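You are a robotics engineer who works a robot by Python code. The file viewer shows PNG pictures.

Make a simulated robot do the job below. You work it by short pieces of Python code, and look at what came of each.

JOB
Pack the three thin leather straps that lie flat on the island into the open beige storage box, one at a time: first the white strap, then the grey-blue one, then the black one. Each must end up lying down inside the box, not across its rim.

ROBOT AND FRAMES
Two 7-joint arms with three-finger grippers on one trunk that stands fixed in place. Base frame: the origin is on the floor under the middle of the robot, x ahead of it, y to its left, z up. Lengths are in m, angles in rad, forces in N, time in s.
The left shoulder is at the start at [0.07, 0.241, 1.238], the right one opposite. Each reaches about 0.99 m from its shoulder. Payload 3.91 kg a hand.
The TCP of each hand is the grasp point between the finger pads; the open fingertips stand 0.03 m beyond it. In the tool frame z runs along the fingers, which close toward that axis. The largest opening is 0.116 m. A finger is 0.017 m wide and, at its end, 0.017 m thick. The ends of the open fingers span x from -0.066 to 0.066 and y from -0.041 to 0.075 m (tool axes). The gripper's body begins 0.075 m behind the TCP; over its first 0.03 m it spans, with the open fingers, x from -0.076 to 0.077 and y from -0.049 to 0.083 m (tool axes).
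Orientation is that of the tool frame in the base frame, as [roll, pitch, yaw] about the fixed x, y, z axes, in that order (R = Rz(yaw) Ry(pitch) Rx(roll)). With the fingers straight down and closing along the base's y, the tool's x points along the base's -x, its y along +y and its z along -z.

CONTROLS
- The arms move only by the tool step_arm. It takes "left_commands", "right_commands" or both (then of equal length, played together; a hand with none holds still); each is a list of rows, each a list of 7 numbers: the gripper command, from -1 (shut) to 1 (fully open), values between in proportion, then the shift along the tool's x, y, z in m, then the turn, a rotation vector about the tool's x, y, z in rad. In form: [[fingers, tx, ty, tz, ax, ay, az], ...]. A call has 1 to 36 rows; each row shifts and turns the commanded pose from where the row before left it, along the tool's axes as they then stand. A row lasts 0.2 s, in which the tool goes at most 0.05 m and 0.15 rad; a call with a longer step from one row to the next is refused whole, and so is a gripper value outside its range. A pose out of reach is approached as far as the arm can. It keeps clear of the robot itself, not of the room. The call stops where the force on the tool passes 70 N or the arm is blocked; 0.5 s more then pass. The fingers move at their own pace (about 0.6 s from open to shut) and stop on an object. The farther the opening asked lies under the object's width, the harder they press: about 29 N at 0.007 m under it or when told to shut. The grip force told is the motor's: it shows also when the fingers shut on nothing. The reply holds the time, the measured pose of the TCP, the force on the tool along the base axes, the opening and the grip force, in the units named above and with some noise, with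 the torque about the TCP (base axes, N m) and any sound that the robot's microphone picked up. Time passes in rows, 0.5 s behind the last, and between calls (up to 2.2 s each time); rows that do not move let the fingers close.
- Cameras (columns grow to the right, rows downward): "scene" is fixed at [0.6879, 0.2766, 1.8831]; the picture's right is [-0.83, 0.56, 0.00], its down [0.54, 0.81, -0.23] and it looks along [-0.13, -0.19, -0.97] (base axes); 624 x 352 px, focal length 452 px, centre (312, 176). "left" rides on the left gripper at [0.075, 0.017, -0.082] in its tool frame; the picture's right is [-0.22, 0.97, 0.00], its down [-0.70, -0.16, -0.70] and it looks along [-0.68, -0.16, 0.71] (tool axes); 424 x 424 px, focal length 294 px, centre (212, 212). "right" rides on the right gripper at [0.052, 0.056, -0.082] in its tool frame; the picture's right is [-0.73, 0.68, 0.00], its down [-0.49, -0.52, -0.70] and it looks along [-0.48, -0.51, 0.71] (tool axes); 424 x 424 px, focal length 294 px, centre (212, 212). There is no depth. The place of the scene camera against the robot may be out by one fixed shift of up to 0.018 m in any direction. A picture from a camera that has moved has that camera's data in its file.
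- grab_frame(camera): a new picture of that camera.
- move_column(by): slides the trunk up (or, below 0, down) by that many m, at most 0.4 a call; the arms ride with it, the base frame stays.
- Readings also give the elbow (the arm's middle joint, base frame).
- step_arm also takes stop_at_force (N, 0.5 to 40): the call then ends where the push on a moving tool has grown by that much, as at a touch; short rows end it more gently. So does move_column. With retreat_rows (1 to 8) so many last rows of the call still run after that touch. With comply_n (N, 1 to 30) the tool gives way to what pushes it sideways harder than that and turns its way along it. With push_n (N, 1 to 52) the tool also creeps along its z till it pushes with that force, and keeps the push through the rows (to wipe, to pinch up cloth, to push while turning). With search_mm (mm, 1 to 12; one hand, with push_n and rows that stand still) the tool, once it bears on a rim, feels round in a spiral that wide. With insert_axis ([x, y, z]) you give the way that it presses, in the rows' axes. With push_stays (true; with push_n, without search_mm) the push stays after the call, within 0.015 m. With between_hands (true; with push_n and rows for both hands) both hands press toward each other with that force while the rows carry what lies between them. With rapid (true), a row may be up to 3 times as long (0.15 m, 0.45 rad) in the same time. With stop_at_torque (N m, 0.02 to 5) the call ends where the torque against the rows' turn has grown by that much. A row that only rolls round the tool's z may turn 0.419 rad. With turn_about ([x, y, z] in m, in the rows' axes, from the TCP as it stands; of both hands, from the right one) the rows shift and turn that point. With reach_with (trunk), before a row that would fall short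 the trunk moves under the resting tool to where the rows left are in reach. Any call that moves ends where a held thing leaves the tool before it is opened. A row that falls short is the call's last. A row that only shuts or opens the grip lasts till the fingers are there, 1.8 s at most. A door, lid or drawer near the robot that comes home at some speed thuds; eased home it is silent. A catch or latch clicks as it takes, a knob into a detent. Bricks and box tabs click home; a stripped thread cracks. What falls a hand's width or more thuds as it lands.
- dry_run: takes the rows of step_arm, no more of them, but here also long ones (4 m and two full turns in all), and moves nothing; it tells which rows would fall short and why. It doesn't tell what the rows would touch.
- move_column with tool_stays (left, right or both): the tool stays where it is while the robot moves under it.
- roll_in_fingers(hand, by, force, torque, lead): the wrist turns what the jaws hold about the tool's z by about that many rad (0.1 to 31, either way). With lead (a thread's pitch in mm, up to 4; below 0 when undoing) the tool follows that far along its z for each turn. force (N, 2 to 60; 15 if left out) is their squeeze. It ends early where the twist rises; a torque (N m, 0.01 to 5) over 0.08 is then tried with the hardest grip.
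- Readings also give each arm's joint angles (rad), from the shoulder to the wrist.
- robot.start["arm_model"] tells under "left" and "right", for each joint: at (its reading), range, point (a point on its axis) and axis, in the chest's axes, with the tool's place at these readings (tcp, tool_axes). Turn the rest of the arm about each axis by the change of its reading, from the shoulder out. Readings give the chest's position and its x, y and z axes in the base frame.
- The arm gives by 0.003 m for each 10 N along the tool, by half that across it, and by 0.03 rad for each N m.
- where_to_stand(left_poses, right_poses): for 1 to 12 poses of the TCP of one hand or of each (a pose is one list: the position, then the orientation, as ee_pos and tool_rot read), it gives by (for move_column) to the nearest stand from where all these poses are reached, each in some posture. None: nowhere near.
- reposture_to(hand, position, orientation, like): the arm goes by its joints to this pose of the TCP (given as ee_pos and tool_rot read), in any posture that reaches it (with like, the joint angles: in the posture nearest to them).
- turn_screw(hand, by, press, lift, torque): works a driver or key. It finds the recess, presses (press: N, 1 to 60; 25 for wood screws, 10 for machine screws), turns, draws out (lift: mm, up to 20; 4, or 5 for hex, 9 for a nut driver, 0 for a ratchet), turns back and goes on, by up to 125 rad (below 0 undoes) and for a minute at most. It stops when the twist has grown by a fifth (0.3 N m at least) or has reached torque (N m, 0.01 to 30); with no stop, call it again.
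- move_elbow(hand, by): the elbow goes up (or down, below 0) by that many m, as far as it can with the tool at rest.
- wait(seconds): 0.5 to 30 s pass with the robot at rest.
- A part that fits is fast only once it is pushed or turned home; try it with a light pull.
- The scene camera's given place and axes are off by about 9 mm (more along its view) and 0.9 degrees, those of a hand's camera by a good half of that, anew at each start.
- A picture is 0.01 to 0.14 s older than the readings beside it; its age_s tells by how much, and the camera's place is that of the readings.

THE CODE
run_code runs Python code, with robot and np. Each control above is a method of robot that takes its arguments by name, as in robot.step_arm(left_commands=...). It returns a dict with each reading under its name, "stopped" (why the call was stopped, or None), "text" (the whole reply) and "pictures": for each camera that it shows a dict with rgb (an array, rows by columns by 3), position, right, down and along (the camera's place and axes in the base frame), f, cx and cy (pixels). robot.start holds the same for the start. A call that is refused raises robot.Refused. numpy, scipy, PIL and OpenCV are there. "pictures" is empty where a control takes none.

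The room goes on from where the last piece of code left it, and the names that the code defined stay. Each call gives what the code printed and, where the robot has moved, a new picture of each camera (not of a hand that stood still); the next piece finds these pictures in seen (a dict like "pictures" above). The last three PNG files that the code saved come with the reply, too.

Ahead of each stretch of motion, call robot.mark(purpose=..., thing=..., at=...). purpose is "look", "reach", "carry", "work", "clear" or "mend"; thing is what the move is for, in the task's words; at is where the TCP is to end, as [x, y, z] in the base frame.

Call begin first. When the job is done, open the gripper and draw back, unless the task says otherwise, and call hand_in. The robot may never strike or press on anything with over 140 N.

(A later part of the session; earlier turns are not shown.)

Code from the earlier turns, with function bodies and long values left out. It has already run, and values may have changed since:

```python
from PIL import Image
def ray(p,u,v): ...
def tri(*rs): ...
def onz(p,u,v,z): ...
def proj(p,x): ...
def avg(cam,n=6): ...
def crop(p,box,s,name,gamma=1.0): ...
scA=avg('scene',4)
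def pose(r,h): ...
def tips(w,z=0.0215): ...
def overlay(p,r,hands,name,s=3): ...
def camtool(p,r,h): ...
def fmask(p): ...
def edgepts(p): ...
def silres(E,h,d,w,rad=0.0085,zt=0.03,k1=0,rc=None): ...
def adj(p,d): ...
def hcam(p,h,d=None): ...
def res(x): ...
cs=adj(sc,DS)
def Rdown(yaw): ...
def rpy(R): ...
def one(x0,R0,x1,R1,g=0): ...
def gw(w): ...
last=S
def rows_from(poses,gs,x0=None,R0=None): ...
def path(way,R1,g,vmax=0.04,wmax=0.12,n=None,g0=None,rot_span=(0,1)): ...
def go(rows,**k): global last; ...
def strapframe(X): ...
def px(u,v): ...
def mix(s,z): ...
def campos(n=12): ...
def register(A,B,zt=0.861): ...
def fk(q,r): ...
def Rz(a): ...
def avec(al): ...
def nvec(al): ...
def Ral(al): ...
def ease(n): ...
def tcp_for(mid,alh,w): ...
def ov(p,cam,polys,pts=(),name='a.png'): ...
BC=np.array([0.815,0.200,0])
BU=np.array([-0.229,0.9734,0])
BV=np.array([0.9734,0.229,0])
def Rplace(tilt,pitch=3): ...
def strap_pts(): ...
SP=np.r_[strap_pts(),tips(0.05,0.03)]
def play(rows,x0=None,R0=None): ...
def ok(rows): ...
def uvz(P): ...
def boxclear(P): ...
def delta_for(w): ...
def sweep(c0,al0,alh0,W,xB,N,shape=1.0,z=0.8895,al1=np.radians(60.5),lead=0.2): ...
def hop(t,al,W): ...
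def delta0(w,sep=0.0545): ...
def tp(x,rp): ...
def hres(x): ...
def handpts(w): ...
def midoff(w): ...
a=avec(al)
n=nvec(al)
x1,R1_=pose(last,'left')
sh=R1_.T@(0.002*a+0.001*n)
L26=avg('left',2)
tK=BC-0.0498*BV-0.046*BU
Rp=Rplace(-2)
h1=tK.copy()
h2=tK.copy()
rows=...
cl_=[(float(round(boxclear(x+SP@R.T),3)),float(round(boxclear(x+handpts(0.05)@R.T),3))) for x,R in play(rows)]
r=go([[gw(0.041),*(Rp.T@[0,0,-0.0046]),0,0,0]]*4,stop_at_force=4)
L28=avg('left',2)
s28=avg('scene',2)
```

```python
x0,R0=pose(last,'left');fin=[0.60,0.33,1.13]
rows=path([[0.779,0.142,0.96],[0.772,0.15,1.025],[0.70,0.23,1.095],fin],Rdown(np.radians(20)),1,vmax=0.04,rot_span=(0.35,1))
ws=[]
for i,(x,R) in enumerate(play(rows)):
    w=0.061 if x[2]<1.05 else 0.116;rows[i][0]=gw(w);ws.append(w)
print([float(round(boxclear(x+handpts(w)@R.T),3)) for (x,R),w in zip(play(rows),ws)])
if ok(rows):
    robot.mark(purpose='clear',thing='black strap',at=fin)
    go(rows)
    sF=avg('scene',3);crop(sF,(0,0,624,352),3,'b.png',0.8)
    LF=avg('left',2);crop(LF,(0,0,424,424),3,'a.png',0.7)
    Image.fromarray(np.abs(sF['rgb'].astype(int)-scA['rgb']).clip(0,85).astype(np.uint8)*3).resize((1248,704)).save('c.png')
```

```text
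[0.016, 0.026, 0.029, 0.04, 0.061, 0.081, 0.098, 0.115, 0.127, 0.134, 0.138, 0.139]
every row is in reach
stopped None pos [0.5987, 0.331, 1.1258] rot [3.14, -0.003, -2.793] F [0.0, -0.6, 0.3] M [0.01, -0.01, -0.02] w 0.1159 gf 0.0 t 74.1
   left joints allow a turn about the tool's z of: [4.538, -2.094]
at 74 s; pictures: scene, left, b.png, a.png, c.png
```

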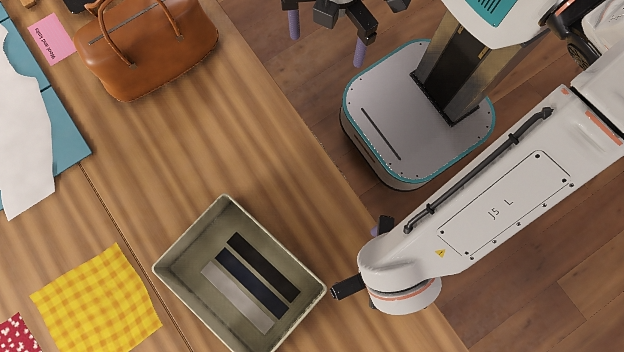

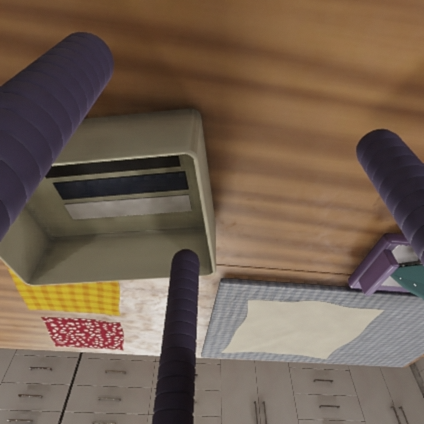

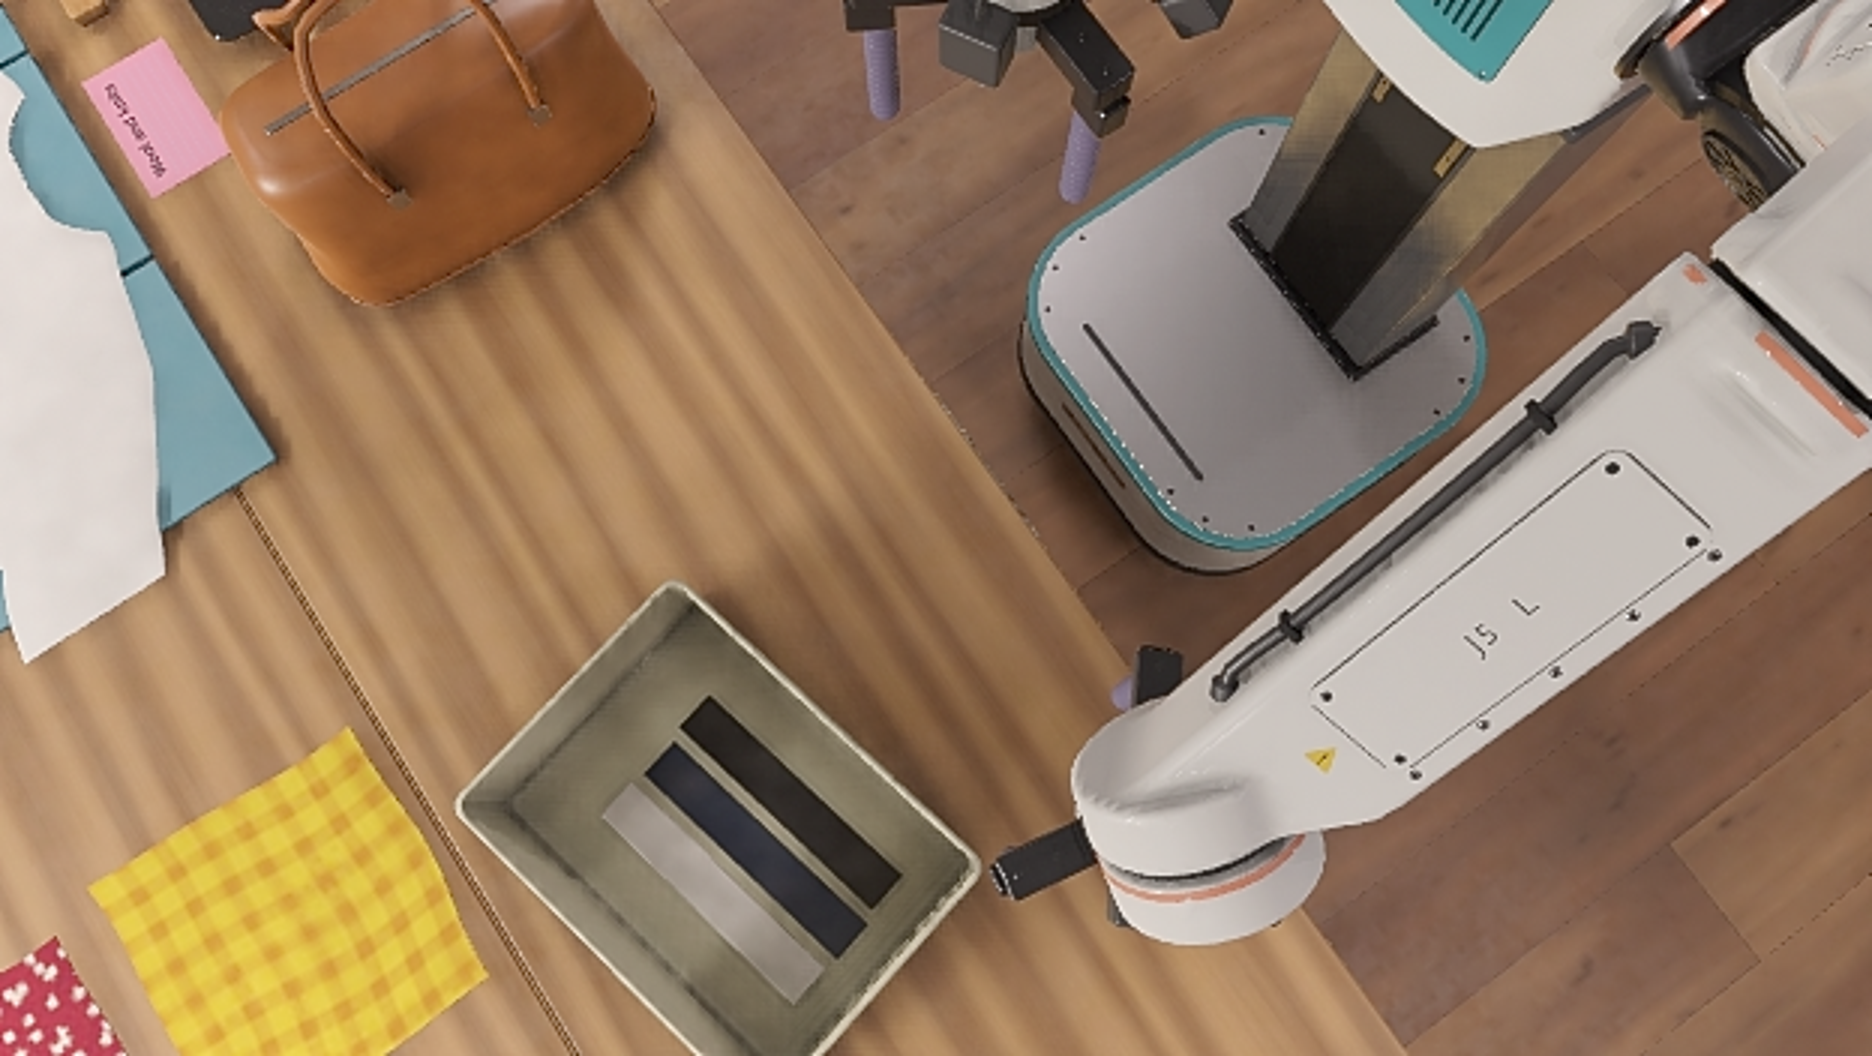

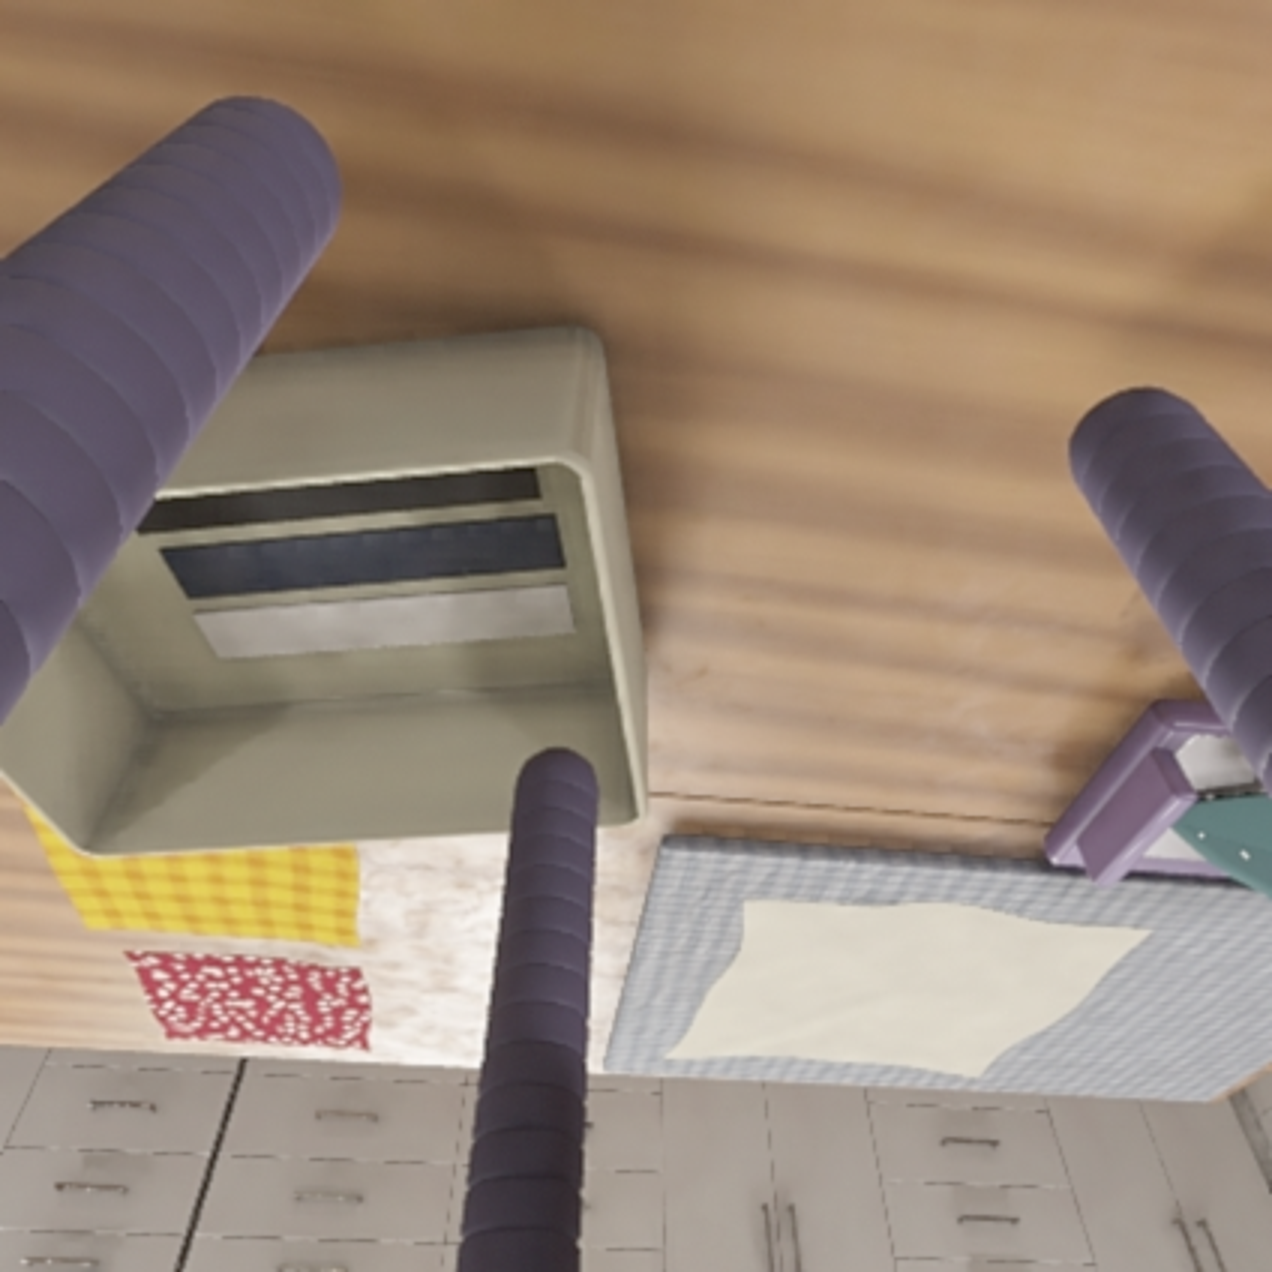

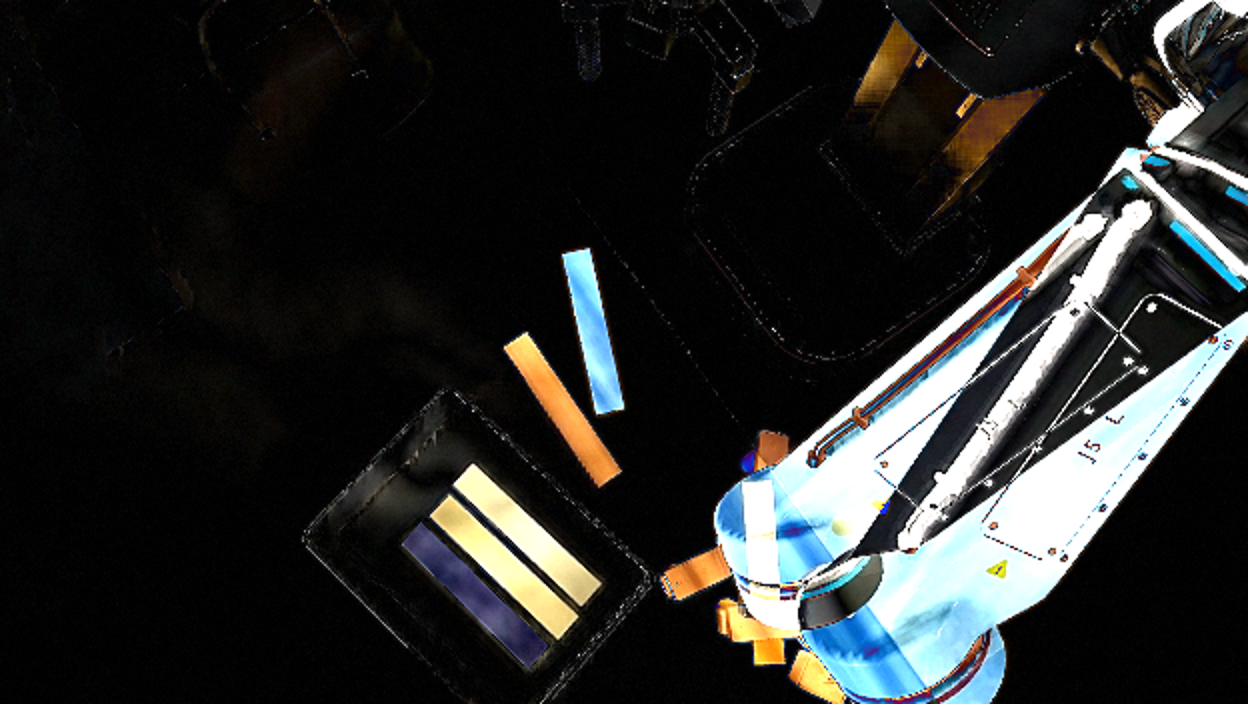

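Request:
hand_in()

```text
Handed in.
```

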